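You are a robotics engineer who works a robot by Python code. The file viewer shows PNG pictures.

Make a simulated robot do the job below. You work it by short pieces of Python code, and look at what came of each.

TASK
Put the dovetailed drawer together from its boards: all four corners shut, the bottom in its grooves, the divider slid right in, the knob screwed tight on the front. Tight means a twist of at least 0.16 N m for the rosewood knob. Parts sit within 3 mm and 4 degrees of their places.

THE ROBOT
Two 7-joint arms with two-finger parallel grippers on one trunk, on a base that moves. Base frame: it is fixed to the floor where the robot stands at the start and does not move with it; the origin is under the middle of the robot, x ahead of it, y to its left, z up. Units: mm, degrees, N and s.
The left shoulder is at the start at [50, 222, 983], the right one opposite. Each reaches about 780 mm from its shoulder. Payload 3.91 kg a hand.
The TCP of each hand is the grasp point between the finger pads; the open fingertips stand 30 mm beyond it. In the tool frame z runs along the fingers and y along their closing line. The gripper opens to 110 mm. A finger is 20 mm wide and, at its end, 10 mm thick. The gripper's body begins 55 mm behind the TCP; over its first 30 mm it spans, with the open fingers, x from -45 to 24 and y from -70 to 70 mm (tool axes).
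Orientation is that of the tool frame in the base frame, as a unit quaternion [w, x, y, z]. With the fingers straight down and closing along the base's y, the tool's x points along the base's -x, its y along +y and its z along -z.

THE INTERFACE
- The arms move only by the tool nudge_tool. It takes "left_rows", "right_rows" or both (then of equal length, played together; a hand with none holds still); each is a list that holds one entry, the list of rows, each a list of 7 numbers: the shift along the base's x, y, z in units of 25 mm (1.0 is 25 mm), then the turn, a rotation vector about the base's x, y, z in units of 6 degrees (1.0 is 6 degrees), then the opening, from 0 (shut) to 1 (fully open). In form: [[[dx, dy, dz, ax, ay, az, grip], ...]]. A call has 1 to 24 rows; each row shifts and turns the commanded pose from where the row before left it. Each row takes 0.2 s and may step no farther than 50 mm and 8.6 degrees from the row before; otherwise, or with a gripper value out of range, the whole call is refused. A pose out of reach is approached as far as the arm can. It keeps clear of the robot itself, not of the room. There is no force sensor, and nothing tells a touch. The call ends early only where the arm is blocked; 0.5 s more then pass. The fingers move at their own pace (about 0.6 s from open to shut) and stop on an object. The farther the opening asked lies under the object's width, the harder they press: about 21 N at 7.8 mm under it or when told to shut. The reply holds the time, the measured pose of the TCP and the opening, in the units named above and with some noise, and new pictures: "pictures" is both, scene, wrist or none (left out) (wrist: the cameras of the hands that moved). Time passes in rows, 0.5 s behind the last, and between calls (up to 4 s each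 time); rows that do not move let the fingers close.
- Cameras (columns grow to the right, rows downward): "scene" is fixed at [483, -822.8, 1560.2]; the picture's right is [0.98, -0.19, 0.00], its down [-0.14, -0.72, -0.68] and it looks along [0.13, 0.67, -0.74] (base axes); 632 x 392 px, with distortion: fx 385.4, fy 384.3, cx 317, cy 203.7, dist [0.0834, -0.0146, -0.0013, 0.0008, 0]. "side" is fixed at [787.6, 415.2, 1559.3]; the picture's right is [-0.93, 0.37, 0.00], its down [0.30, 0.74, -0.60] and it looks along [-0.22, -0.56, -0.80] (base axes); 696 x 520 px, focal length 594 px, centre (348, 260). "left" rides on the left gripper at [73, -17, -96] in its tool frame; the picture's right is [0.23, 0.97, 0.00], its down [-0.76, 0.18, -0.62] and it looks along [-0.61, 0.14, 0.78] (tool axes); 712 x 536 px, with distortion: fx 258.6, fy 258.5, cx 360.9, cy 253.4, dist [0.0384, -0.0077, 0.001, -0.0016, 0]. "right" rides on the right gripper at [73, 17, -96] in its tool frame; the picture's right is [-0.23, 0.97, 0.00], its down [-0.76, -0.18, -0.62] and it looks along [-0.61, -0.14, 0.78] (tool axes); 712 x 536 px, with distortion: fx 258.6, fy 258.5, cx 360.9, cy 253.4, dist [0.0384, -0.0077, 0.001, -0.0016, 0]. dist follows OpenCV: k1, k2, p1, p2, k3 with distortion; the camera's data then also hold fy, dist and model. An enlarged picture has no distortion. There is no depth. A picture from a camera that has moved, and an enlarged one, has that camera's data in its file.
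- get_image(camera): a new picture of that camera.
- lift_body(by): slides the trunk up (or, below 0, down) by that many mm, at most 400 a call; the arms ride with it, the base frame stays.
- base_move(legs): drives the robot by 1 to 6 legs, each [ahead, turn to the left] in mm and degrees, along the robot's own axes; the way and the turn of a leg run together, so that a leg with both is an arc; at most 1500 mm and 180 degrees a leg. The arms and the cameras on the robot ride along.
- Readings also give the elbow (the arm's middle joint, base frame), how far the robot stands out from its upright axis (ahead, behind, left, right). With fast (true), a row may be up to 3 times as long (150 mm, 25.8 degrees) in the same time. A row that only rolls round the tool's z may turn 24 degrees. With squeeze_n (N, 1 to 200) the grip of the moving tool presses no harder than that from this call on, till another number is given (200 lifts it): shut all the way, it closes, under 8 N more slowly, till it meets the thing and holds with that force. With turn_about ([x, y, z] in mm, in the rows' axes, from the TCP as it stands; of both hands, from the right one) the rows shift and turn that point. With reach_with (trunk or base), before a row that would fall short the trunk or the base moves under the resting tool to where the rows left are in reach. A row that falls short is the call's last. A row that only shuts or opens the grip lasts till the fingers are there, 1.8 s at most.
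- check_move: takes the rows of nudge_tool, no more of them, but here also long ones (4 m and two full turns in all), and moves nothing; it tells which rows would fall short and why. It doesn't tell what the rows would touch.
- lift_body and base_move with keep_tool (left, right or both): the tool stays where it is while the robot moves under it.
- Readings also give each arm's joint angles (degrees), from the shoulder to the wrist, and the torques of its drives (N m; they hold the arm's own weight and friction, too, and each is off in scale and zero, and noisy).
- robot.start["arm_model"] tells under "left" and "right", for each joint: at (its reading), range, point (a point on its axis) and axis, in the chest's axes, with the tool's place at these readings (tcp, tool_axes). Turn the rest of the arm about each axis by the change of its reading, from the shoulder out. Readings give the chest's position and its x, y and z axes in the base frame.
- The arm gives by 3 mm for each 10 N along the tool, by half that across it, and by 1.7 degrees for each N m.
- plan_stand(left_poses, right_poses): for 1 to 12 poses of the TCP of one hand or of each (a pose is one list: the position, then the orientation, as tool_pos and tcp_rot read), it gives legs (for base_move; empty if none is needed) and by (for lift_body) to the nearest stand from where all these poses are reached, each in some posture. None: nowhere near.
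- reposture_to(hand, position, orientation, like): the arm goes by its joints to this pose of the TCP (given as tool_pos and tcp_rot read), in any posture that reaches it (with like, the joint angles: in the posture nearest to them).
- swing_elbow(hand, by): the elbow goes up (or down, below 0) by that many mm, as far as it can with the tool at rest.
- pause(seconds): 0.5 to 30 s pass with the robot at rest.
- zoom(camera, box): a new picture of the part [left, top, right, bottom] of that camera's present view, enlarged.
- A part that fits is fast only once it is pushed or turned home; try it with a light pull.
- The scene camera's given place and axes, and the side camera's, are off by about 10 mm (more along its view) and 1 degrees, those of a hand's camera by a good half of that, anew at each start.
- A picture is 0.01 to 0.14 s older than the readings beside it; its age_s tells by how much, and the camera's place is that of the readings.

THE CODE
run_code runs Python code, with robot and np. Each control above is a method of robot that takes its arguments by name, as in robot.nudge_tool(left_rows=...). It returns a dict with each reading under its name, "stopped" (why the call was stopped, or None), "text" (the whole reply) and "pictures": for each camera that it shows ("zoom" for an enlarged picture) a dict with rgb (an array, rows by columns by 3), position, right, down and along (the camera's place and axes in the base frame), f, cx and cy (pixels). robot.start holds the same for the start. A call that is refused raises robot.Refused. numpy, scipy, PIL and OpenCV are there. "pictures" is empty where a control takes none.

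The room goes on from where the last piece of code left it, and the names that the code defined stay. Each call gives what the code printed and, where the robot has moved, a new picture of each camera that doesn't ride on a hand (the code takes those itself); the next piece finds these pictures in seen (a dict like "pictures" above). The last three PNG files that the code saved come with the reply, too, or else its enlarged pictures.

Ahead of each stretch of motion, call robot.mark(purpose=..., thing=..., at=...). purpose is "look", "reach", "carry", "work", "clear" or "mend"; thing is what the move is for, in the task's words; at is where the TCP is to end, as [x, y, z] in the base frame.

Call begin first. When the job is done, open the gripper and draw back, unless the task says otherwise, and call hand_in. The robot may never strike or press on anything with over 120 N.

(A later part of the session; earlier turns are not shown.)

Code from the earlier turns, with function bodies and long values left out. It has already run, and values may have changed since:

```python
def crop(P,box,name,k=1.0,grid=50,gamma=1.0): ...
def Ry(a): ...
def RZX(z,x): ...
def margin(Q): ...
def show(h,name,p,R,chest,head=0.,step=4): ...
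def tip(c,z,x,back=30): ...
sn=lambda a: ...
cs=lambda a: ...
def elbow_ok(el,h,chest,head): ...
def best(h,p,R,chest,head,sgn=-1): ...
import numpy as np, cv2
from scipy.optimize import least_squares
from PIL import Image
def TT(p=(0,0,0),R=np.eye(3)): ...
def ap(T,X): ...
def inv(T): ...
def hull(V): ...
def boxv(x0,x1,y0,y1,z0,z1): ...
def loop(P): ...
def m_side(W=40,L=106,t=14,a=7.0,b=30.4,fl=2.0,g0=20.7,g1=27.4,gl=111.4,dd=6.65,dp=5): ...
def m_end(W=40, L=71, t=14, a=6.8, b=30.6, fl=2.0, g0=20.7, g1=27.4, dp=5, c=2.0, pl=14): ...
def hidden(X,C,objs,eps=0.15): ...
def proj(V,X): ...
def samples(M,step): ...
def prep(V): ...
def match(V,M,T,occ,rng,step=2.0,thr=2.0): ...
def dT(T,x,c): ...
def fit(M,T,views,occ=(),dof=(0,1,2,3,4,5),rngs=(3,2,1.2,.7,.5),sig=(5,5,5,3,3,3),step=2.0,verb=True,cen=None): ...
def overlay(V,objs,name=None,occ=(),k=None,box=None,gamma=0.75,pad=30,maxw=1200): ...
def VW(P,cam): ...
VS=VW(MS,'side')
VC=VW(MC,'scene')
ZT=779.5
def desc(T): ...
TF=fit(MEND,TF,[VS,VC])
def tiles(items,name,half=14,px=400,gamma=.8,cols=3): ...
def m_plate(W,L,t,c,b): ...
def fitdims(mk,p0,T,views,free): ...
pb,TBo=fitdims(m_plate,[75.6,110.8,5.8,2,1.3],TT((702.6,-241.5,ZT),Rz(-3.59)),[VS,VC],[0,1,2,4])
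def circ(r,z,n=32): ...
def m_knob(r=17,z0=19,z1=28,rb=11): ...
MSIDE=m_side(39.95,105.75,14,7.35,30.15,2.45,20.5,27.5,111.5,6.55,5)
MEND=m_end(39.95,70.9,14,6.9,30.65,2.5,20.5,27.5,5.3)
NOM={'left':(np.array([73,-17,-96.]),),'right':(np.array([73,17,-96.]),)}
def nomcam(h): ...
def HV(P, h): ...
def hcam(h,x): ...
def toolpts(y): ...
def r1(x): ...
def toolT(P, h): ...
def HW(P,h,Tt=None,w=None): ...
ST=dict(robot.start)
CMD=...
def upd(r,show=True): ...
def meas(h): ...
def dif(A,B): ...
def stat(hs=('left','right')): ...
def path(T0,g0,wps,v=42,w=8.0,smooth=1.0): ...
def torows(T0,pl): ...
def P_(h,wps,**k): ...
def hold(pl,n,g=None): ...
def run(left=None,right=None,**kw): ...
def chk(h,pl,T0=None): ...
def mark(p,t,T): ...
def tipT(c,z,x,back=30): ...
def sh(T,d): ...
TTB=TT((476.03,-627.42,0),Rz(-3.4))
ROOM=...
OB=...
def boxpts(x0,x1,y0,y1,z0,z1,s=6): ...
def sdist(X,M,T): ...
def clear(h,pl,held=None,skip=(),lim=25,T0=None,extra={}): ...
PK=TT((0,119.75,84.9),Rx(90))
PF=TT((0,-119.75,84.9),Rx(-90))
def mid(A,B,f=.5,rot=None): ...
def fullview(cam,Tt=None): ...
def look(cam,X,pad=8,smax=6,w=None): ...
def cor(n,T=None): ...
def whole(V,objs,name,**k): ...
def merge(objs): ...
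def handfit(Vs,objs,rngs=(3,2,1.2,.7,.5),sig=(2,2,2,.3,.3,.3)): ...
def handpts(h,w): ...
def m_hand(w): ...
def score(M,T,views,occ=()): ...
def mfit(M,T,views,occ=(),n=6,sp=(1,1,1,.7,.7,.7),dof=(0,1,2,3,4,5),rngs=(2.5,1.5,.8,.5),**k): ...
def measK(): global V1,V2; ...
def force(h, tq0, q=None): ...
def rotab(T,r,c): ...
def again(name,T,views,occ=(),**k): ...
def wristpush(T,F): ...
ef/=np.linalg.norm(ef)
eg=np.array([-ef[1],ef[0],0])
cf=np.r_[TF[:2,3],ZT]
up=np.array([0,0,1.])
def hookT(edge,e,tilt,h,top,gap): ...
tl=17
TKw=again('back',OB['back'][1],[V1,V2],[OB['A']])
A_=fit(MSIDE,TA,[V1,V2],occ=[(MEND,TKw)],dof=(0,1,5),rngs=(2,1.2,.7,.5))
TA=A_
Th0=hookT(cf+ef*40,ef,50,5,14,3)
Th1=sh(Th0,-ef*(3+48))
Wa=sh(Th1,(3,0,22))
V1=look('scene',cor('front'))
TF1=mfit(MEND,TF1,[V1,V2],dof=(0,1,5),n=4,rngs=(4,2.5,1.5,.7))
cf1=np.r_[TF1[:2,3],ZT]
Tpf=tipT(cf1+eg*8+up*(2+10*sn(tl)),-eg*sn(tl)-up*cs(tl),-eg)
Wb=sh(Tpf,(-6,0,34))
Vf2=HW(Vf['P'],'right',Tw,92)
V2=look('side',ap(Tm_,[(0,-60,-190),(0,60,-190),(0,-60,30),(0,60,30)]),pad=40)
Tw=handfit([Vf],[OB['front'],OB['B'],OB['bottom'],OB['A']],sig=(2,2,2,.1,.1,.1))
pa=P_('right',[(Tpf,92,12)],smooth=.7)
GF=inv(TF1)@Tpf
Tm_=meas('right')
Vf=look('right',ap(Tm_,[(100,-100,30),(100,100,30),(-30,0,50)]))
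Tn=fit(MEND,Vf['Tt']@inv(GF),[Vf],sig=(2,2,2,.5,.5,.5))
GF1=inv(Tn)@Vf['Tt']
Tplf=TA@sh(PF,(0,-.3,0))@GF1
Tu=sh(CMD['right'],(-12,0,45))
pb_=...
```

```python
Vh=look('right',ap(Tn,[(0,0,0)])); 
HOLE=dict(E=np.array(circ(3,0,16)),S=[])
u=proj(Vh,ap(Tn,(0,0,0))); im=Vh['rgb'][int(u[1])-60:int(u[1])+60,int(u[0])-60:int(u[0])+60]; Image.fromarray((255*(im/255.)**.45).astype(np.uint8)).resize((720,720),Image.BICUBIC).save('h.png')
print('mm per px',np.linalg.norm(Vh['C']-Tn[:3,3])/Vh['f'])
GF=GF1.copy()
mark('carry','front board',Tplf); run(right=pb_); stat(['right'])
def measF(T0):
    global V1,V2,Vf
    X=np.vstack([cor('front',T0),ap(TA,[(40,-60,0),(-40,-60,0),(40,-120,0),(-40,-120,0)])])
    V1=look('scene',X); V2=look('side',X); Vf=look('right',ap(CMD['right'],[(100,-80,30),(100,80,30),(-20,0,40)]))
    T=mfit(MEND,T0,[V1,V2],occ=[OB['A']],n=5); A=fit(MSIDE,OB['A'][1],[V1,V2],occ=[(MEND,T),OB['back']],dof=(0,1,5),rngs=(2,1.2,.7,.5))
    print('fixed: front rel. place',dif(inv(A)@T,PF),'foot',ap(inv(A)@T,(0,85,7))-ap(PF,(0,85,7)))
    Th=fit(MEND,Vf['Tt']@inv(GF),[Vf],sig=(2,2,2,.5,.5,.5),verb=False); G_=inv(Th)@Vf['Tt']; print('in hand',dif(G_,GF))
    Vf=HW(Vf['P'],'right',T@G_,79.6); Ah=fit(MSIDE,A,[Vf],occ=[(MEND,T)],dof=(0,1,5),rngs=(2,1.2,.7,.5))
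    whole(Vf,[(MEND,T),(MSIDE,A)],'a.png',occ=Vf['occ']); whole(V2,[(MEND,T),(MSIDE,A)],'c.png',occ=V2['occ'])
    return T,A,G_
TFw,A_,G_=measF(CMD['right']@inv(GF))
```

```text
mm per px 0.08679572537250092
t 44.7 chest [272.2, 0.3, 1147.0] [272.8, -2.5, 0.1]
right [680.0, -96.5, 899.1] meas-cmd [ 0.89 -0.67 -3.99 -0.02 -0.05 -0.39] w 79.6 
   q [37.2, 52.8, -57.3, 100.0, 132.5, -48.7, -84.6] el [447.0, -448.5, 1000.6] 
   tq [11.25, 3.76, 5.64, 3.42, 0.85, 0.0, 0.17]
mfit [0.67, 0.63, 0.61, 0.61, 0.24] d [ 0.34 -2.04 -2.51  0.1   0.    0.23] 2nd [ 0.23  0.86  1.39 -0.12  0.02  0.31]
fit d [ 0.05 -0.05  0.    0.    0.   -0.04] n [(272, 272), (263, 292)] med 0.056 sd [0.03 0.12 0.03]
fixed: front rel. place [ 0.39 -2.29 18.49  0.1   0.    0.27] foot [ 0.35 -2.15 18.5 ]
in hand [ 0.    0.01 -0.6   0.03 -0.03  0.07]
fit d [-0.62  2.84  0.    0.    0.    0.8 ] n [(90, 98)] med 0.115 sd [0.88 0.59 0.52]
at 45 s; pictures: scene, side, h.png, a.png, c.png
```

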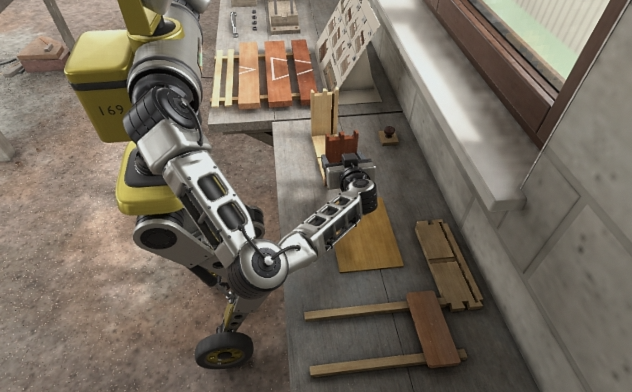

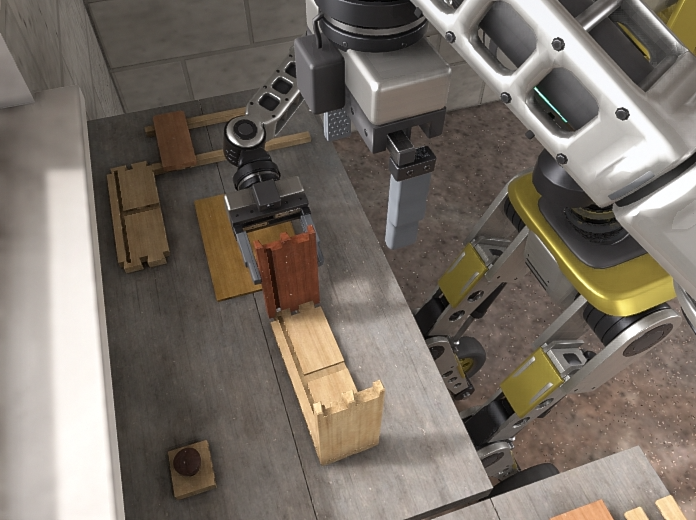

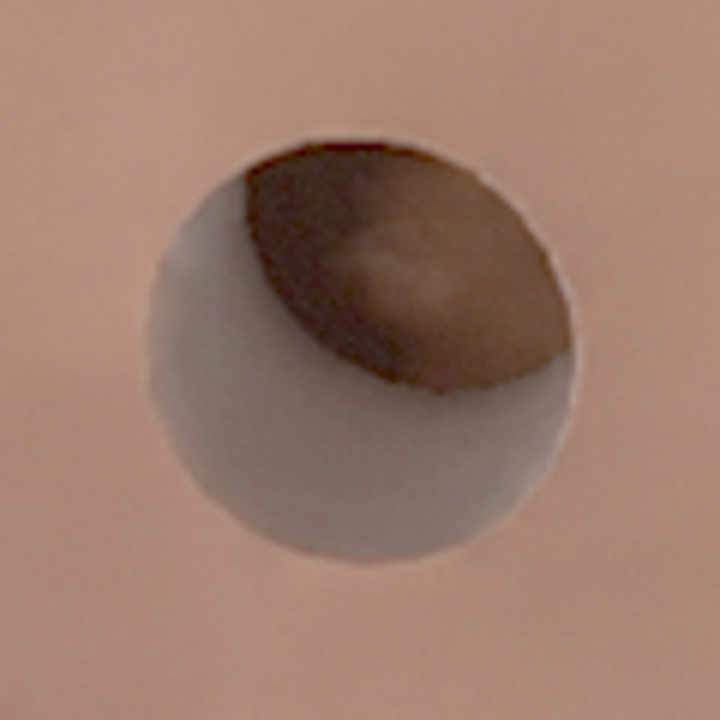

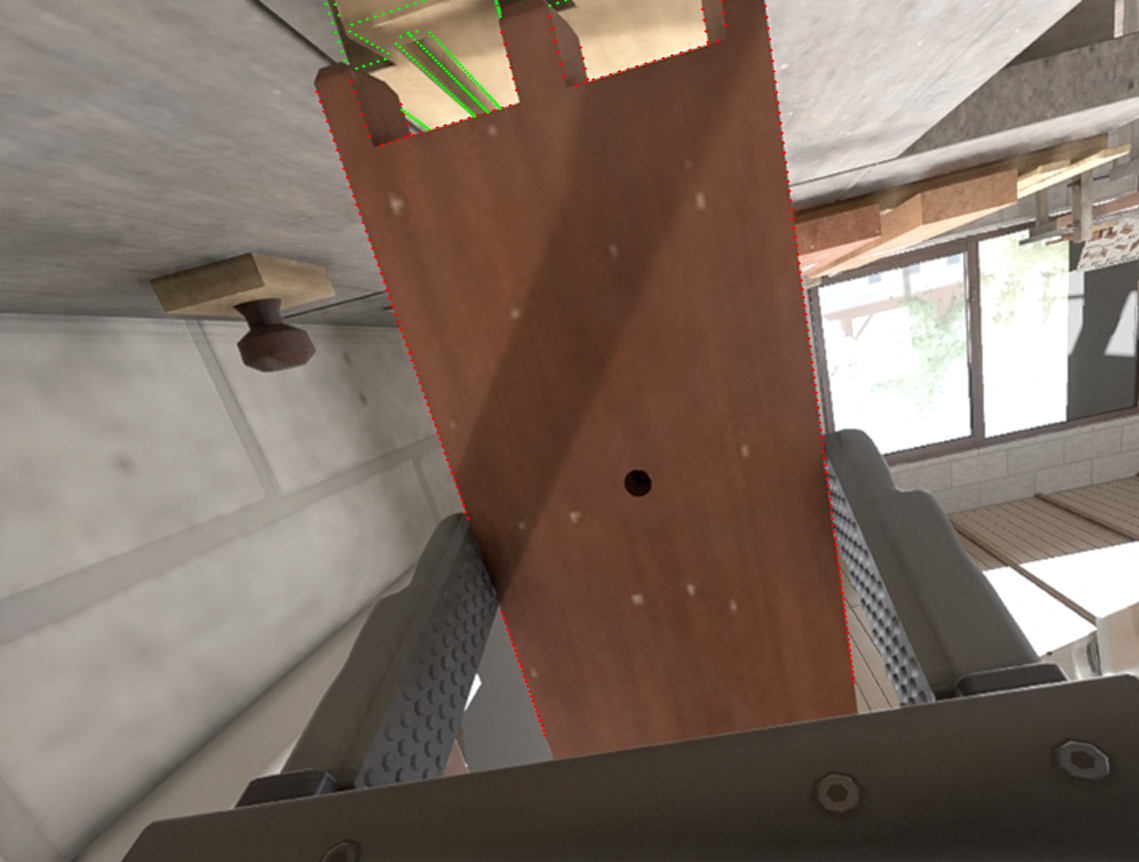

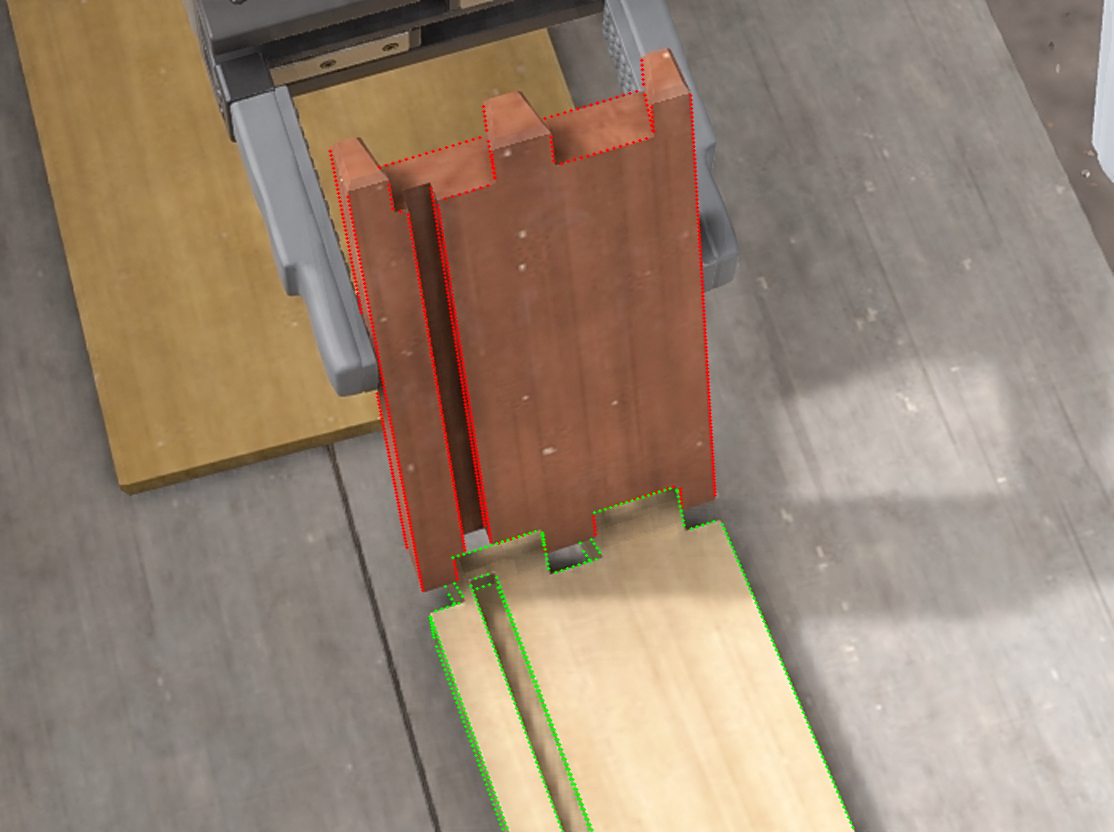

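```python
def movecam(V,D):
    W=dict(V); prep(V); W['g']=V['g']; W['R']=V['R']@D[:3,:3].T; W['C']=ap(D,V['C']); W['Tt']=D@V['Tt']; W['occ']=[(M,D@T) for M,T in V.get('occ',[])]; return W
def jfit(objs,views,static=(),rngs=(2.5,1.5,1,.6,.5),csig=(2,2,2,.5,.5,.5),step=2.0,verb=True):
    """objs: list of [M,T,sig6 or None]; hand views get a free pose (shared per hand)"""
    hands=sorted({V['cam'] for V in views if V['cam'] in NOM}); cen=[ap(T,np.array(M['E']).reshape(-1,3).mean(0)) for M,T,_ in objs]
    fr=[i for i,o in enumerate(objs) if o[2] is not None]; hc={h:[V for V in views if V['cam']==h][0]['Tt'][:3,3] for h in hands}
    sig=np.concatenate([objs[i][2] for i in fr]+[csig for h in hands]).astype(float); x=np.zeros(len(sig))
    def un(x):
        Ts=[o[1] for o in objs]
        for k,i in enumerate(fr): Ts[i]=dT(objs[i][1],x[6*k:6*k+6],cen[i])
        return Ts,{h:dT(TT(),x[6*(len(fr)+k):6*(len(fr)+k)+6],hc[h]) for k,h in enumerate(hands)}
    for rng in rngs:
        Ts,Ds=un(x); ms=[]
        for V in views:
            W=movecam(V,Ds[V['cam']]) if V['cam'] in Ds else V
            for i,o in enumerate(objs):
                if o[2] is None and V['cam'] not in Ds: continue
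                m=match(W,o[0],Ts[i],[(objs[j][0],Ts[j]) for j in range(len(objs)) if j!=i]+list(static),rng,step if V['cam'] not in Ds else step*.6)
                if m is not None and len(m['X']): ms.append((V,i,m))
        def rs(x):
            Ts,Ds=un(x); r=[]
            for V,i,m in ms:
                T=inv(Ds[V['cam']])@Ts[i] if V['cam'] in Ds else Ts[i]
                r.append(((proj(V,ap(T,m['X']))-m['u'])*m['n']).sum(1)/m['sc']*m['w'])
            return np.concatenate(r+[np.repeat(0.15*x/sig,4)])
        s=least_squares(rs,x,loss='cauchy',f_scale=max(rng*.25,.15),x_scale=np.minimum(sig,1)); x=s.x
    Ts,Ds=un(x); sd=0.5*np.sqrt(np.diag(np.linalg.inv(s.jac.T@s.jac)))
    sc=sum((m['w']*np.exp(-.5*(m['off']/.25)**2)).sum() for _,_,m in ms)
    if verb:
        print('jfit score',round(sc),'med',round(float(np.median(np.abs(s.fun))),3),[(V['cam'],i,len(m['X'])) for V,i,m in ms])
        for k in range(len(x)//6): print('   d',x[6*k:6*k+6].round(2),'sd',sd[6*k:6*k+6].round(2))
    return Ts,[movecam(V,Ds[V['cam']]) if V['cam'] in Ds else V for V in views],sc
FLAT=(2,2,.001,.001,.001,1); FREE=(3,3,3,1,1,1)
MBLK=dict(E=np.array(loop([(x,y,14) for x,y in ((-25,-30),(25,-30),(25,30),(-25,30))])+loop([(x,y,0) for x,y in ((-25,-30),(25,-30),(25,30),(-25,30))])+[((x,y,0),(x,y,14)) for x in (-25,25) for y in (-30,30)]),S=ROOM['block'][0]['S'])
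TBLK=fit(MBLK,ROOM['block'][1],[VS,VC],occ=[OB['knob']],dof=(0,1,5)); print(desc(TBLK))
Vj=look('right',ap(TA,[(45,-100,0),(-45,-100,0),(45,-120,0),(-45,-120,0),(45,-120,35),(-45,-120,35)]))
for dy in (0,1.6):
    T0=sh(TFw,np.array([.23,.86,1.39])*dy/1.6)
    Ts,Vs,sc=jfit([[MEND,T0,FREE],[MSIDE,A_,None],[MBLK,TBLK,None]],[V1,V2]+[HW(V['P'] if 'P' in V else V,'right',T0@G_,79.6) for V in (Vj,Vf)],static=[OB['back'],OB['knob']])
    print('front rel. place',dif(inv(A_)@Ts[0],PF),'foot',ap(inv(A_)@Ts[0],(0,85,7))-ap(PF,(0,85,7)))
whole(Vs[2],[(MEND,Ts[0]),(MSIDE,A_)],'a.png'); whole(V1,[(MEND,Ts[0]),(MSIDE,A_)],'b.png',occ=V1['occ'],k=2);
```

```text
fit d [ 0.15  0.06  0.    0.    0.   -0.14] n [(174, 177), (153, 157)] med 0.078 sd [0.05 0.07 0.16]
[877.65 107.56 779.5    0.     0.    -3.44]
jfit score 1550 med 0.076 [('scene', 0, 188), ('side', 0, 539), ('right', 0, 206), ('right', 1, 165), ('right', 2, 163), ('right', 0, 295), ('right', 1, 153), ('right', 2, 262)]
   d [-0.16 -0.79 -1.05  0.08 -0.02 -0.33] sd [0.04 0.1  0.07 0.07 0.04 0.17]
   d [-0.45 -0.63 -1.05  0.02 -0.04 -0.53] sd [0.06 0.18 0.09 0.04 0.04 0.03]
front rel. place [ 0.19 -3.06 17.43  0.18 -0.02 -0.06] foot [ 0.23 -2.8  17.45]
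jfit score 1492 med 0.079 [('scene', 0, 188), ('side', 0, 537), ('right', 0, 206), ('right', 1, 168), ('right', 2, 162), ('right', 0, 295), ('right', 1, 154), ('right', 2, 262)]
   d [-0.39 -1.65 -2.43  0.08 -0.02 -0.32] sd [0.04 0.1  0.07 0.07 0.04 0.17]
   d [-0.67 -1.49 -2.44  0.03 -0.03 -0.53] sd [0.06 0.18 0.09 0.04 0.04 0.03]
front rel. place [ 0.19 -3.06 17.43  0.18 -0.02 -0.05] foot [ 0.22 -2.8  17.45]
at 45 s; pictures: a.png, b.png
```

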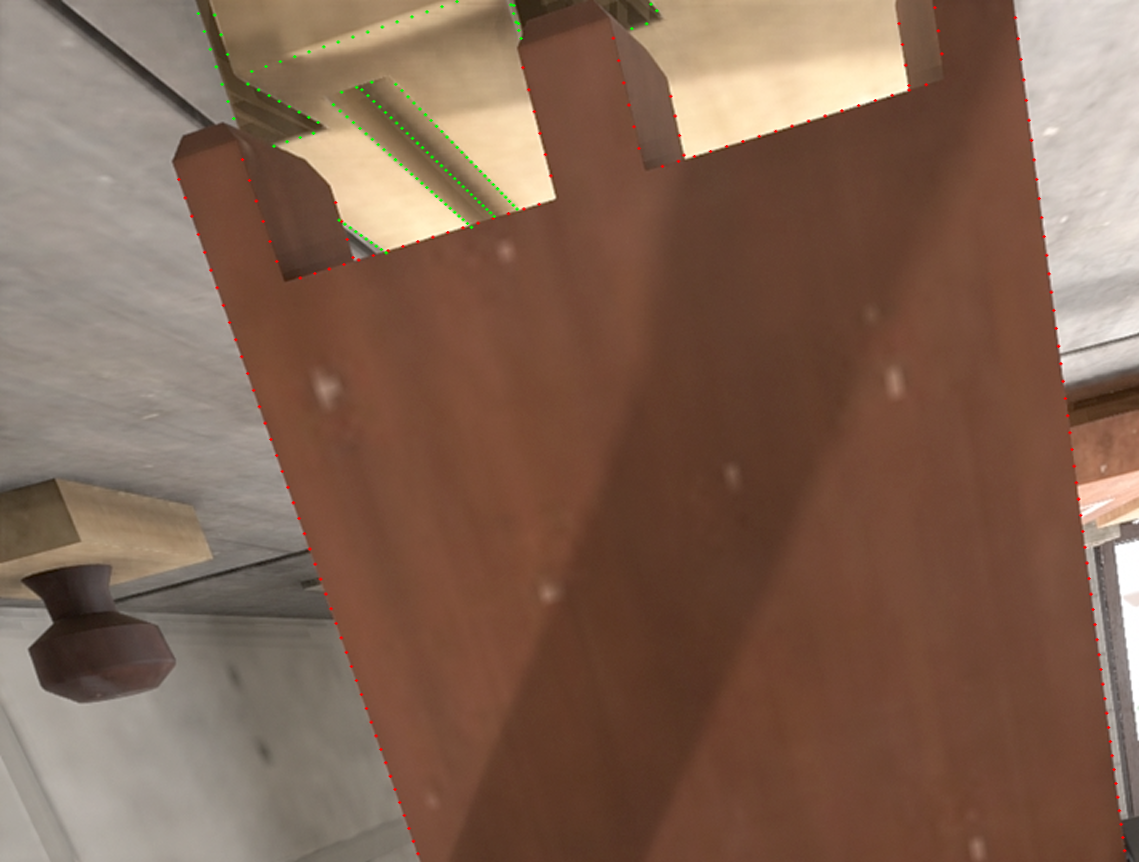

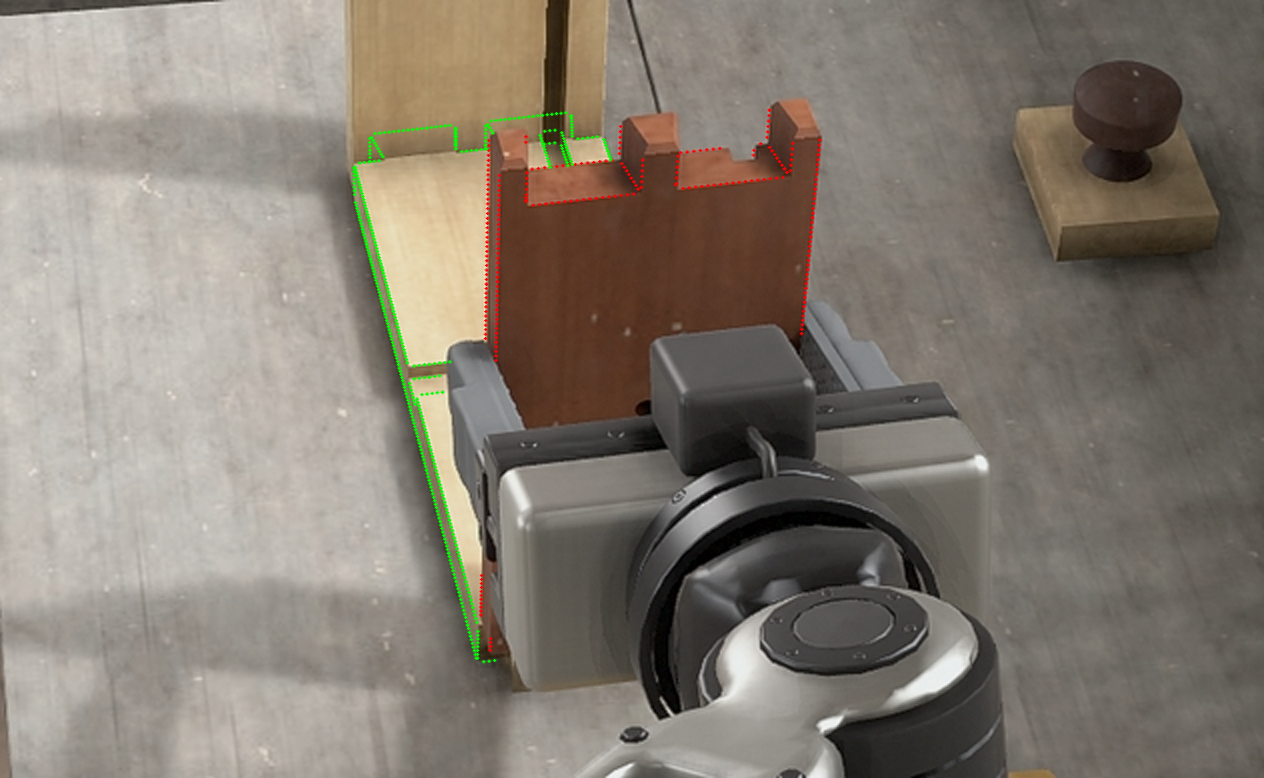

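```python
TA=A_; OB['A'][1]=TA; GF=G_.copy(); CMD['right']=Ts[0]@GF
Tplf=TA@sh(PF,(0,-.3,0))@GF
run(right=P_('right',[(sh(Tplf,(0,0,16)),0,2.5),(sh(Tplf,(0,0,12)),0,3)],smooth=.4)); stat(['right'])
def measF2(T0):
    global V1,V2,Vs
    X=np.vstack([cor('front',T0),ap(TA,[(40,-60,0),(-40,-60,0),(40,-120,0),(-40,-120,0)])])
    V1=look('scene',X); V2=look('side',X); Vf=look('right',ap(CMD['right'],[(100,-80,30),(100,80,30),(-20,0,40)]))
    Ts,Vs,sc=jfit([[MEND,T0,FREE],[MSIDE,OB['A'][1],FLAT],[MBLK,TBLK,None]],[V1,V2,HW(Vf['P'],'right',T0@GF,79.6)],static=[OB['back'],OB['knob']])
    T,A=Ts[:2]; print('front rel. place',dif(inv(A)@T,PF),'foot',ap(inv(A)@T,(0,85,7))-ap(PF,(0,85,7)),'in hand',dif(inv(T)@Vs[2]['Tt'],GF))
    whole(V2,[(MEND,T),(MSIDE,A)],'c.png',occ=V2['occ']); return T,A
TFw,A_=measF2(CMD['right']@inv(GF))
```

```text
t 45.7 chest [272.2, 0.2, 1148.0] [272.8, -2.4, 0.1]
right [679.7, -93.8, 896.4] meas-cmd [ 0.65  2.68  2.33 -0.16 -0.14 -0.5 ] w 79.6 
   q [38.1, 52.6, -59.3, 99.6, 133.4, -47.7, -85.8] el [450.7, -448.8, 1002.5] 
   tq [10.82, 3.6, 5.41, 3.38, 0.81, 0.06, 0.15]
jfit score 1405 med 0.093 [('scene', 0, 188), ('scene', 1, 276), ('side', 0, 535), ('side', 1, 232), ('right', 0, 295), ('right', 1, 139), ('right', 2, 247)]
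   d [ 0.22 -0.05  1.79  0.11 -0.06 -0.08] sd [0.04 0.12 0.1  0.1  0.04 0.18]
   d [-0.01 -0.15 -0.    0.    0.    0.  ] sd [0.03 0.25 0.   0.   0.   0.03]
   d [ 0.09  0.5   2.19 -0.56 -0.01 -0.25] sd [0.09 0.29 0.15 0.08 0.07 0.05]
front rel. place [ 0.22 -0.19 13.77  0.11 -0.06 -0.08] foot [ 0.31 -0.02 13.79] in hand [-0.08 -0.45  0.59 -0.67  0.18  0.04]
at 46 s; pictures: scene, side, c.png
```

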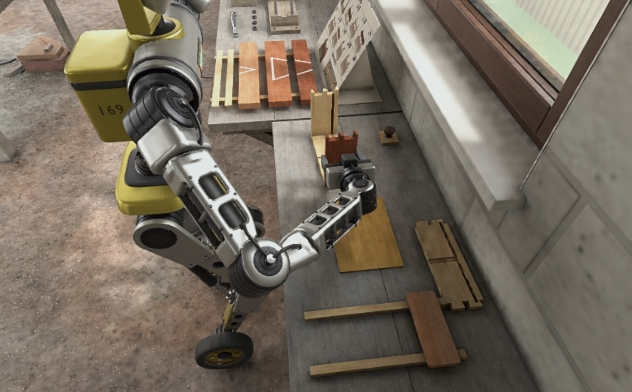

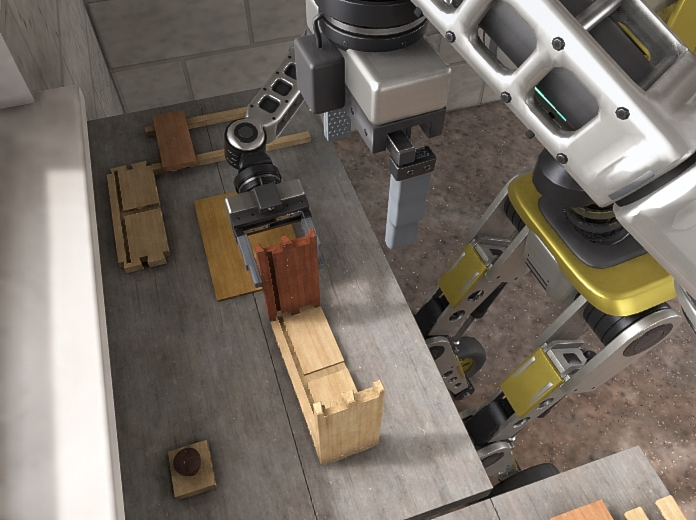

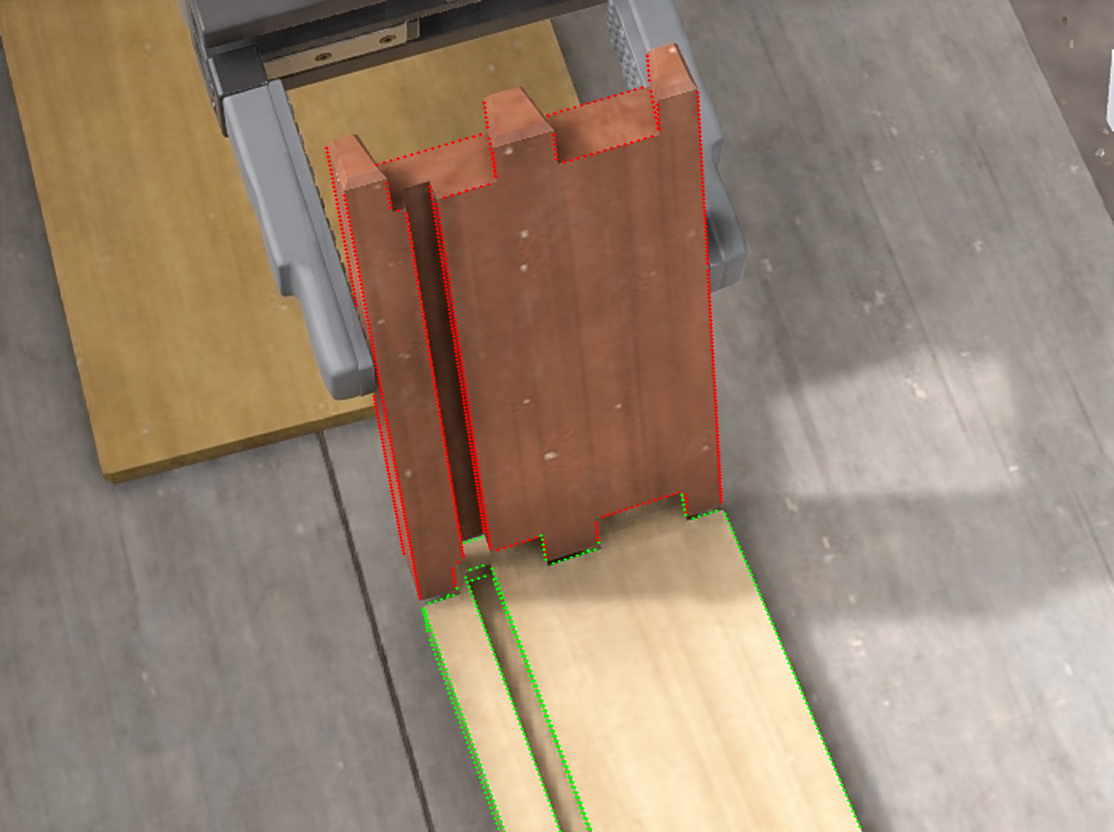

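```python
tq0=np.array(ST['right_joint torques']); TA=A_; OB['A'][1]=TA
CMD['right']=TFw@GF
Tplf=TA@sh(PF,(0,-.4,0))@GF
mark('work','front board',Tplf)
pl=P_('right',[(sh(Tplf,(0,0,10)),0,3),(Tplf,0,4),(wristpush(Tplf,(0,0,-8)),0,4,1.2)],smooth=.4); print(len(pl))
run(right=pl); stat(['right']); print('push',force('right',tq0))
TFw,A_=measF2(Tplf@inv(GF))
Vs_=look('side',ap(TA,[(45,-120,0),(-45,-120,0),(45,-100,30),(-45,-100,30)])); crop(Vs_,[130,130,570,400],'b.png',2.8,grid=0,gamma=.7)
```

```text
8
t 47.5 chest [270.2, 0.4, 1147.8] [272.8, -2.4, 0.1]
right [679.8, -94.5, 880.4] meas-cmd [ 0.78  5.1   9.42  1.49 -0.16 -0.1 ] w 79.6 
   q [37.2, 51.5, -59.5, 97.6, 132.1, -48.4, -86.9] el [451.2, -441.1, 995.8] 
   tq [4.47, 6.38, -0.88, -2.32, -2.38, 0.02, 0.03]
push [  3.74  -0.91 -20.77  -0.36   0.05   0.51]
jfit score 1225 med 0.089 [('scene', 0, 191), ('scene', 1, 316), ('side', 0, 507), ('side', 1, 215), ('right', 0, 249), ('right', 1, 52), ('right', 2, 187)]
   d [-0.47 -0.13  0.13  0.74 -0.12  0.21] sd [0.05 0.13 0.12 0.1  0.05 0.22]
   d [ 0.04  0.87  0.   -0.    0.   -0.07] sd [0.03 0.16 0.   0.   0.   0.02]
   d [-0.74 -0.94  1.98 -0.41 -0.26 -0.05] sd [0.1  0.28 0.48 0.12 0.08 0.08]
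front rel. place [-0.32 -1.42  0.02  0.74 -0.11  0.28] foot [-0.2  -0.32  0.12] in hand [-0.33 -2.23 -0.54 -1.15  0.26 -0.15]
at 48 s; pictures: scene, side, c.png, b.png
```

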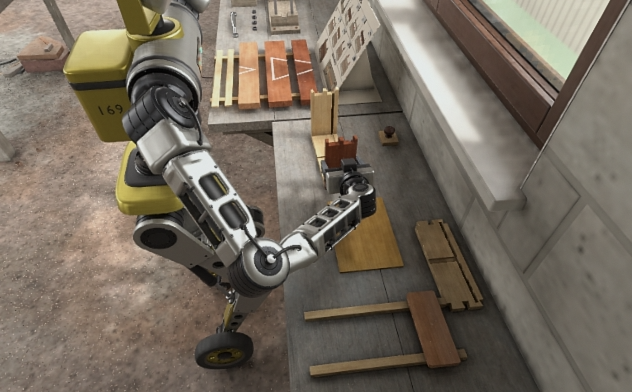

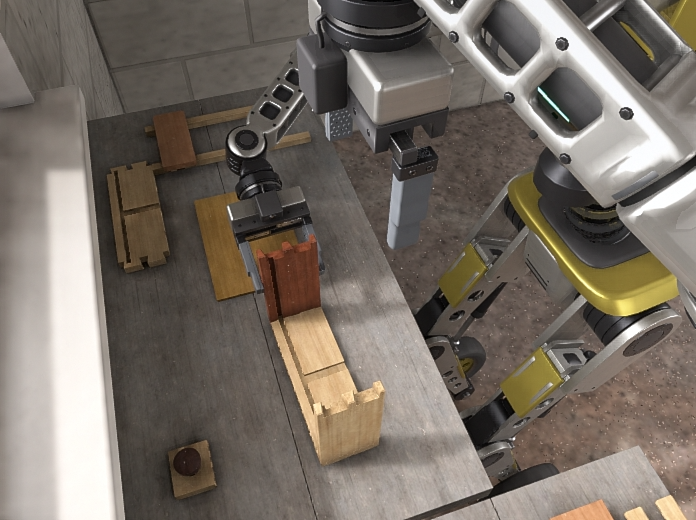

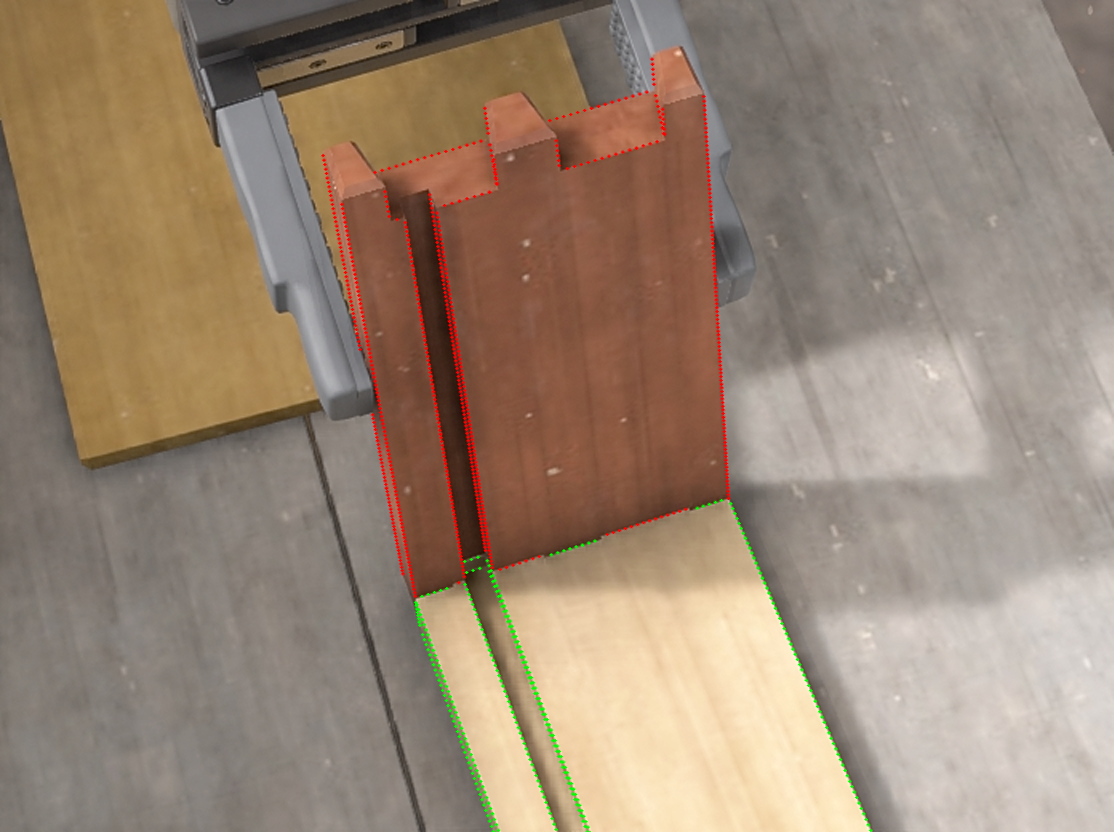

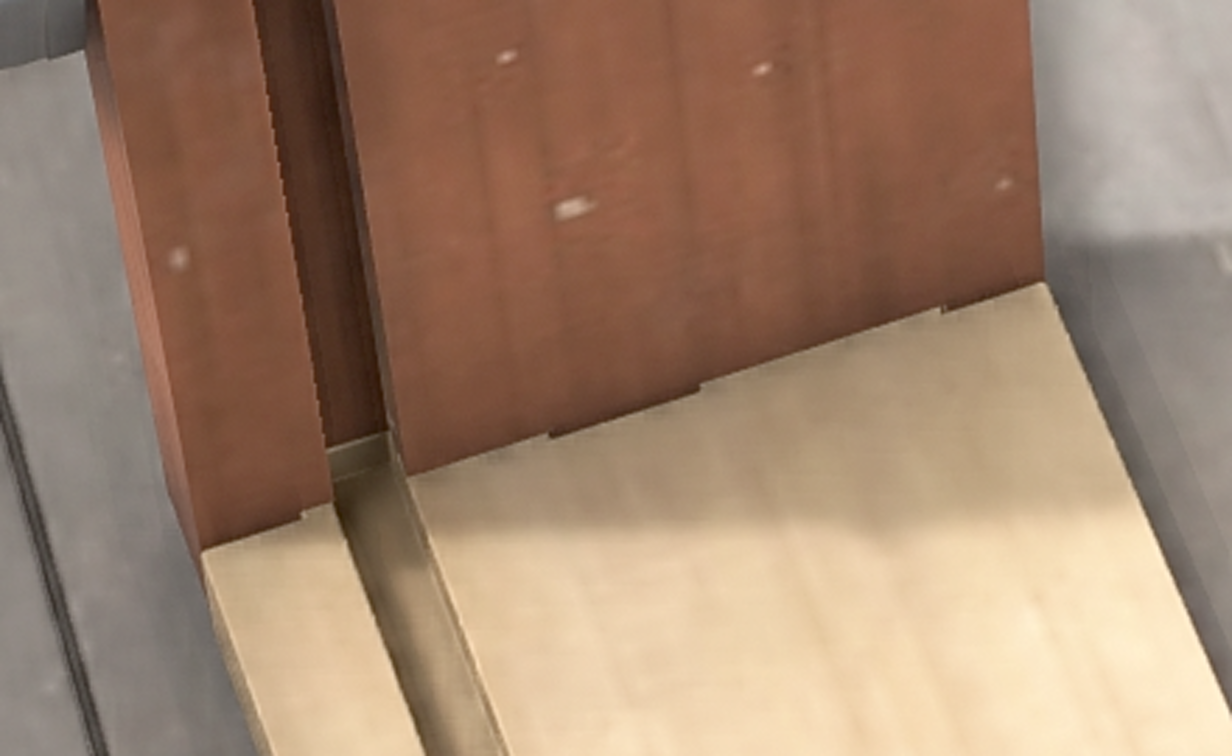

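```python
TA=A_; OB['A'][1]=TA; OB['front'][1]=TA@sh(PF,(0,-.4,0)); OB['back'][1]=TA@sh(PK,(0,.4,0))
Tnow=TFw@GF; Tnow=sh(Tplf,(0,0,0))
eb=TBo[:3,0].copy(); eby=TBo[:3,1].copy(); cb=TBo[:3,3].copy()
Tb0=hookT(cb+eb*75.5,eb,10,1.0,4.2,5)
xe=(inv(TTB)@np.r_[cb,1])[0]; drag=xe-75.5+55; print('drag',drag)
Tb1=sh(Tb0,-eb*(5+drag)); TBo1=sh(TBo,-eb*drag); cb1=TBo1[:3,3]
def pinchT(TB_,yaw=15,deep=47):
    e=TB_[:3,0]; f=TB_[:3,1]; z=e*cs(yaw)+f*sn(yaw)
    return tipT(ap(TB_,(-75.5+deep-10*sn(yaw),8,3)),z,-f)
Tpn=pinchT(TBo1); GB=inv(TBo1)@Tpn
PBo=TT((24-2.965,0,9+75.6),Ry(90)); Tib=TA@PBo@GB; print(desc(Tib),Tib[:3,:3])
rel=P_('right',[(sh(Tplf,(0,0,-1.2)),0,7,1.6)],smooth=.4); rel=hold(rel,1,98)
W1=sh(Tplf,(0,-42,14)); W3=sh(Tb0,(0,0,50)); W2=sh(mid(W1,W3,.5),(0,-10,25))
pr=path(rel[-1][0],98,[(W1,98,22),(W2,100),(W3,100),(sh(Tb0,(0,0,12)),100,20)])
pd=path(Tb0,100,[(Tb1,100,25)])
Wa=sh(Tb1,(6,0,45)); Wc=sh(Tpn,-Tpn[:3,2]*75+up*6); Wb=sh(mid(Wa,Wc,.6),(-20,-20,45))
pp=path(Tb1,100,[(sh(Tb1,(5,0,8)),100,12),(Wa,80,30),(Wb,50),(Wc,36),(Tpn,36,20)])
Wu=sh(Tpn,(-5,0,60)); Wi=sh(Tib,(0,0,175))
pi=path(Tpn,0,[(Wu,0,25),(sh(mid(Wu,Wi,.5),(-10,-60,50)),),(sh(Wi,(0,-25,20)),),(Wi,),(Tib,)])
print(len(pr),len(pd),len(pp),len(pi))
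clear('right',pr,T0=rel[-1][0]); OB['bottom'][1]=TBo1; clear('right',pp,T0=Tb1); clear('right',pi[:-4],T0=Tpn,held=('bottom',inv(GB),6)); OB['bottom'][1]=TBo
chk('right',rel+pr+[(Tb0,100)]+pd+pp); chk('right',rel+pr+[(Tb0,100)]+pd+pp+pi)
ch=np.array(ST['chest position'])
for n,T in (('b0',Tb0),('b1',Tb1),('wc',Wc),('pn',Tpn),('wi',Wi),('ib',Tib)): show('right',n,T[:3,3],T[:3,:3],ch)
```

```text
drag 182.77094275952896
[ 704.69   44.6   924.17 -118.75  119.74   15.63] [[-0.01 -1.    0.  ]
 [-0.97  0.01  0.26]
 [-0.26  0.   -0.97]]
20 10 21 21
clear right 20 [(('fing', 'front'), (8.6, 0)), (('fing', 'bottom'), (10.3, 19)), (('fing', 'table'), (13.0, 19)), (('cam', 'sill'), (18.8, 16))]
clear right 21 [(('fing', 'bottom'), (1.2, 13)), (('fing', 'table'), (2.8, 0))]
clear right 17 [(('held', 'front'), (-6.7, 8)), (('held', 'back'), (0.5, 16)), (('held', 'table'), (3.7, 0)), (('fing', 'table'), (8.3, 0))]
check right 56 rows: right hand would fall short: row 18, 19, 20, 21, 22, 23, 24 (row 18: joint 4 at its end (1 is at the shoulder); short by 41.0 mm and 17.0 degrees; another posture of the arm reaches the last pose; with reach_with the robot looks for a place from which the rows are in reach)
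check right 77 rows: right hand would fall short: row 13, 14, 15, 16, 17, 18, 19, 20, 21, 22, 23, 24 (row 13: joint 4 at its end (1 is at the shoulder); short by 21.0 mm and 8.0 degrees; another posture of the arm reaches the last pose; with reach_with the robot looks for a place from which the rows are in reach)
b0 wrist [ 755. -245.  999.]
    + [ 32 -10  17  85 164 102 -12] [ 491 -174  908] m 0
    + [  74   44  -94   85 -108   67   48] [ 538 -415 1083] m 48
    + [ 105   29 -147   85  -76   37   50] [ 580 -358 1199] m 0
    - [  30   11   -8   85   12 -103 -170] [ 484 -274  904] m 2
    - [  81   43 -105   85   77  -62 -130] [ 546 -412 1107] m 42
    - [ 105   29 -147   85  104  -37 -130] [ 580 -358 1199] m 0
b1 wrist [ 568. -233.  999.]
    + [  -3   19   -7  129 -163  112   22] [ 326 -314  864] m 1
    + [   7   46  -28  129 -142   99   49] [ 364 -428  937] m 15
    + [ 105   52 -144  129 -124   52   91] [ 510 -449 1182] m 3
    - [  -4    8   -2  129    7 -115 -170] [ 321 -262  852] m 0
    - [   7   46  -28  129   38  -99 -131] [ 364 -428  937] m 15
    - [ 105   52 -144  129   56  -52  -89] [ 510 -449 1182] m 3
wc wrist [ 200. -279.  788.]
    + [  14   53 -133  106   82  113 -144] [ 354 -452  961] m 2
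    + [ -36   59  -67  106   62   86 -134] [ 225 -467 1006] m 29
    + [ -65   41  -25  106   39   66 -117] [ 120 -410 1033] m 1
    - [  14   53 -133  106  -98 -113   36] [ 354 -452  961] m 2
    - [ -36   59  -67  106 -118  -86   46] [ 225 -467 1006] m 29
    - [ -65   41  -25  106 -141  -66   63] [ 120 -410 1033] m 1
pn wrist [ 274. -264.  782.]
    + [  34   47 -145  110   97  114 -141] [ 427 -430  963] m 1
    + [ -28   58  -64  110   69   75 -136] [ 247 -464  989] m 34
    + [ -56   36  -21  110   39   51 -117] [ 127 -391  996] m 10
    - [  34   47 -145  110  -83 -114   39] [ 427 -430  963] m 1
    - [ -22   59  -72  110 -108  -78   42] [ 262 -467  988] m 34
    - [ -56   36  -21  110 -141  -51   63] [ 127 -391  996] m 10
wi wrist [ 704.   -5. 1283.]
    + [  81    3  -50   84 -102  113  165] [ 616 -220 1112] m 2
    + [ 133    6 -123   84  -34   62  146] [ 545 -238 1343] m 24
    + [ 148   -9 -147   84    2   56  121] [ 490 -167 1387] m 0
    - [  81    3  -50   84   78 -113  -15] [ 616 -220 1112] m 2
    - [113  13 -95  84 117 -79 -19] [ 592 -270 1261] m 36
    - [ 141    0 -135   84  163  -58  -46] [ 517 -206 1371] m 1
ib wrist [ 704.   -5. 1108.]
    + [  45   -5  -38   90 -141  115  145] [ 540 -182  950] m 0
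    + [ 115    3 -130   90  -51   42  153] [ 596 -224 1261] m 17
    + [ 126   -9 -147   90  -15   33  129] [ 567 -164 1305] m 0
    - [  45   -5  -38   90   39 -115  -35] [ 540 -182  950] m 0
    - [ 83  15 -89  90  87 -75 -15] [ 611 -278 1115] m 38
    - [ 124   -7 -144   90  158  -33  -46] [ 573 -175 1300] m 3
at 48 s; pictures: scene, side
```

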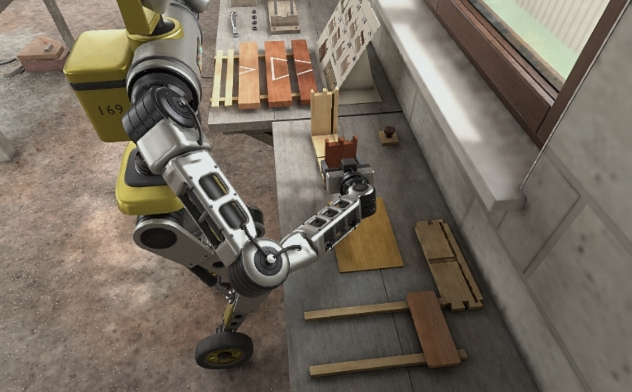

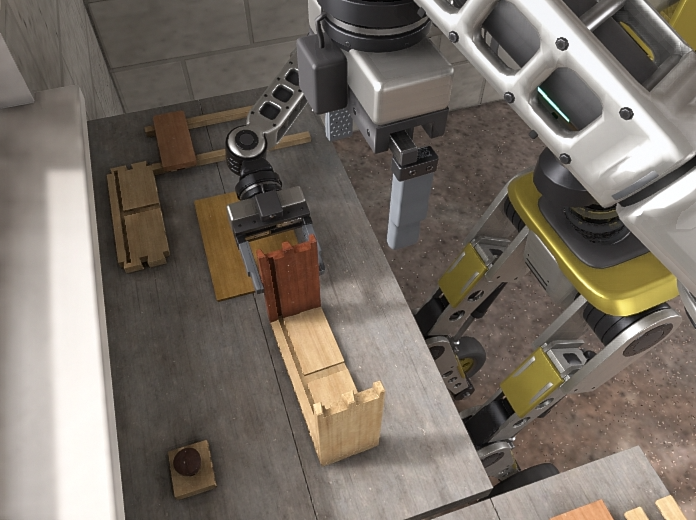

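```python
def WT(w,z,x): R=RZX(z,x); return TT(np.array(w,float)+190*R[:,2],R)
def wr(T): return ap(T,(0,0,-190))
def wseg(A,B,n=3,g=None,v=None):
    out=[]
    for f in np.arange(1,n+1)/n:
        R=mid(A,B,f)[:3,:3]; out.append((TT(wr(A)*(1-f)+wr(B)*f+190*R[:,2],R),g,v))
    return out
def topinch(Tb1,Tpn):
    Wa=sh(Tb1,(5,0,28)); Wc=sh(Tpn,-Tpn[:3,2]*62+up*1)
    M1=WT((455,-345,985),(.52,.42,-.74),(.7,-.7,0)); M2=WT((290,-375,895),(.8,.5,-.3),(.4,-.9,0)); M3=WT((215,-305,815),(.94,.33,-.04),(.3,-.9,0))
    return [(sh(Tb1,(5,0,7)),100,12),(Wa,90,25)]+wseg(Wa,M1,2,70)+wseg(M1,M2,2,44)+wseg(M2,M3,2,36)+[(Wc,36,25)]
pp=path(Tb1,100,topinch(Tb1,Tpn)+[(Tpn,36,20)])
def toinsert(Tpn,Tib):
    Wu=sh(Tpn,(-4,-2,45)); Wi=sh(Tib,(0,0,178))
    N1=WT((330,-390,960),(.9,.38,-.15),(.35,-.9,0)); N2=WT((500,-340,1180),(.55,.42,-.72),(.2,-.9,-.3)); N3=sh(Wi,(-20,-60,15))
    return [(Wu,0,22)]+wseg(Wu,N1,2)+wseg(N1,N2,2)+wseg(N2,N3,2)+[(Wi,None,25)]
pi=path(Tpn,0,toinsert(Tpn,Tib)+[(Tib,)])
print(len(pp),len(pi),'min wrist-shoulder',[min(round(np.linalg.norm(wr(T)-ch-[50,-222,0])) for T,g in p) for p in (pp,pi)])
OB['bottom'][1]=TBo1; clear('right',pp,T0=Tb1); clear('right',pi[:-5],T0=Tpn,held=('bottom',inv(GB),6),lim=40); OB['bottom'][1]=TBo
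chk('right',rel+pr+[(Tb0,100)]+pd+pp); chk('right',rel+pr+[(Tb0,100)]+pd+pp+pi)
```

```text
21 26 min wrist-shoulder [244, 185]
clear right 21 [(('fing', 'bottom'), (1.5, 0)), (('fing', 'table'), (2.8, 0))]
clear right 21 [(('held', 'front'), (0.1, 13)), (('held', 'table'), (3.5, 0)), (('fing', 'table'), (8.3, 0)), (('held', 'back'), (12.4, 20))]
check right 56 rows: every row is in reach
check right 82 rows: right hand would fall short: row 19, 20, 21, 22, 23, 24 (row 19: joint 4 at its end (1 is at the shoulder); short by 37.0 mm and 8.0 degrees; another posture of the arm reaches the last pose; with reach_with the robot looks for a place from which the rows are in reach)
at 48 s; pictures: scene, side
```

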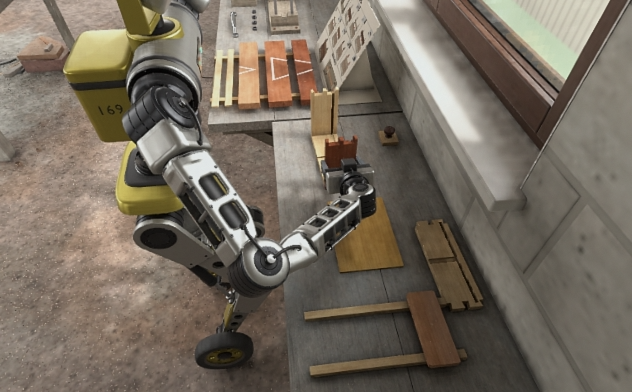

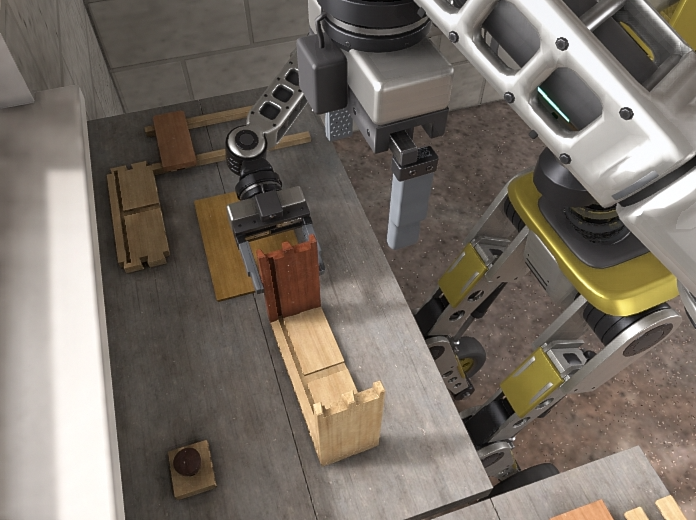

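```python
mark('clear','front board',W1); run(right=rel+pr[:3])
mark('reach','drawer bottom',Tb0); run(right=pr[3:]); stat(['right'])
Tm_=meas('right')
Vf=look('right',ap(Tm_,[(100,-150,50),(100,150,50),(-30,0,50)]))
Tw=handfit([Vf],[OB['B'],OB['bottom']],sig=(2,2,2,.1,.1,.1))
print('world-cmd',dif(Tw,CMD['right']),'world-pic',dif(Tw,Vf['Tt']),'world-meas',dif(Tw,Tm_))
Vf2=HW(Vf['P'],'right',Tw,100); whole(Vf2,[OB['B'],OB['bottom'],(m_hand(ST['right_grip_width']),Tw)],'a.png',occ=Vf2['occ'])
def measU(names=('A','front','back'),cams=('side','scene'),extra=(),static=()):
    global VU
    VU=[]
    for c in cams:
        for n in ('front','back'): VU.append(look(c,np.vstack([cor(n)])))
    Ts,_,sc=jfit([[OB[n][0],OB[n][1],FLAT if n=='A' else (1.5,1.5,.2,.5,.3,1)] for n in names],VU+list(extra),static=static)
    for n,T in zip(names,Ts): OB[n][1]=T
    A=OB['A'][1]; print('A',desc(A))
    for n,Pn,s in (('front',PF,-1),('back',PK,1)): print(n,dif(inv(A)@OB[n][1],Pn),'top',(ap(inv(A)@OB[n][1],(0,s*71,7))-ap(Pn,(0,s*71,7))).round(2))
measU(); whole(VU[0],[OB['front'],OB['A']],'b.png',occ=VU[0]['occ']);
```

```text
t 53.2 chest [272.3, -0.4, 1147.7] [272.8, -2.4, 0.1]
right [790.4, -242.2, 822.6] meas-cmd [ 2.29  4.88 -1.18  0.05 -0.21  0.26] w 99.7 
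   q [65.2, 44.4, -79.3, 86.3, 65.4, -74.8, -133.6] el [531.4, -416.9, 1055.6] 
   tq [13.85, 2.26, 5.51, 1.99, -0.17, 0.16, 0.18]
fit d [-1.19  2.78 -3.88 -2.45 -1.15  0.1 ] n [(235, 322)] med 0.1 sd [0.3  0.41 0.62 0.37 0.42 0.08]
world-cmd [2.67 1.16 2.82 2.58 0.77 0.04] world-pic [ 1.26 -2.95  3.73  2.45  1.15 -0.1 ] world-meas [ 0.37 -3.72  4.    2.53  0.98 -0.21]
jfit score 2151 med 0.108 [('side', 0, 100), ('side', 1, 539), ('side', 0, 295), ('side', 2, 360), ('scene', 0, 361), ('scene', 1, 349), ('scene', 2, 89), ('scene', 0, 111), ('scene', 1, 117), ('scene', 2, 504)]
   d [-0.03  0.03  0.    0.    0.    0.02] sd [0.03 0.08 0.   0.   0.   0.02]
   d [-0.1   0.1   0.21 -0.03  0.05  0.35] sd [0.04 0.1  0.1  0.09 0.04 0.16]
   d [ 0.06  0.02  0.08  0.04 -0.02  0.16] sd [0.05 0.1  0.11 0.08 0.05 0.19]
A [680.63  44.59 779.5    0.     0.    -0.46]
front [-0.06 -0.35  0.22 -0.03  0.05  0.33] top [-0.04 -0.31  0.21]
back [ 0.11  0.38  0.08  0.04 -0.02  0.14] top [0.1  0.33 0.08]
at 53 s; pictures: scene, side, a.png, b.png
```

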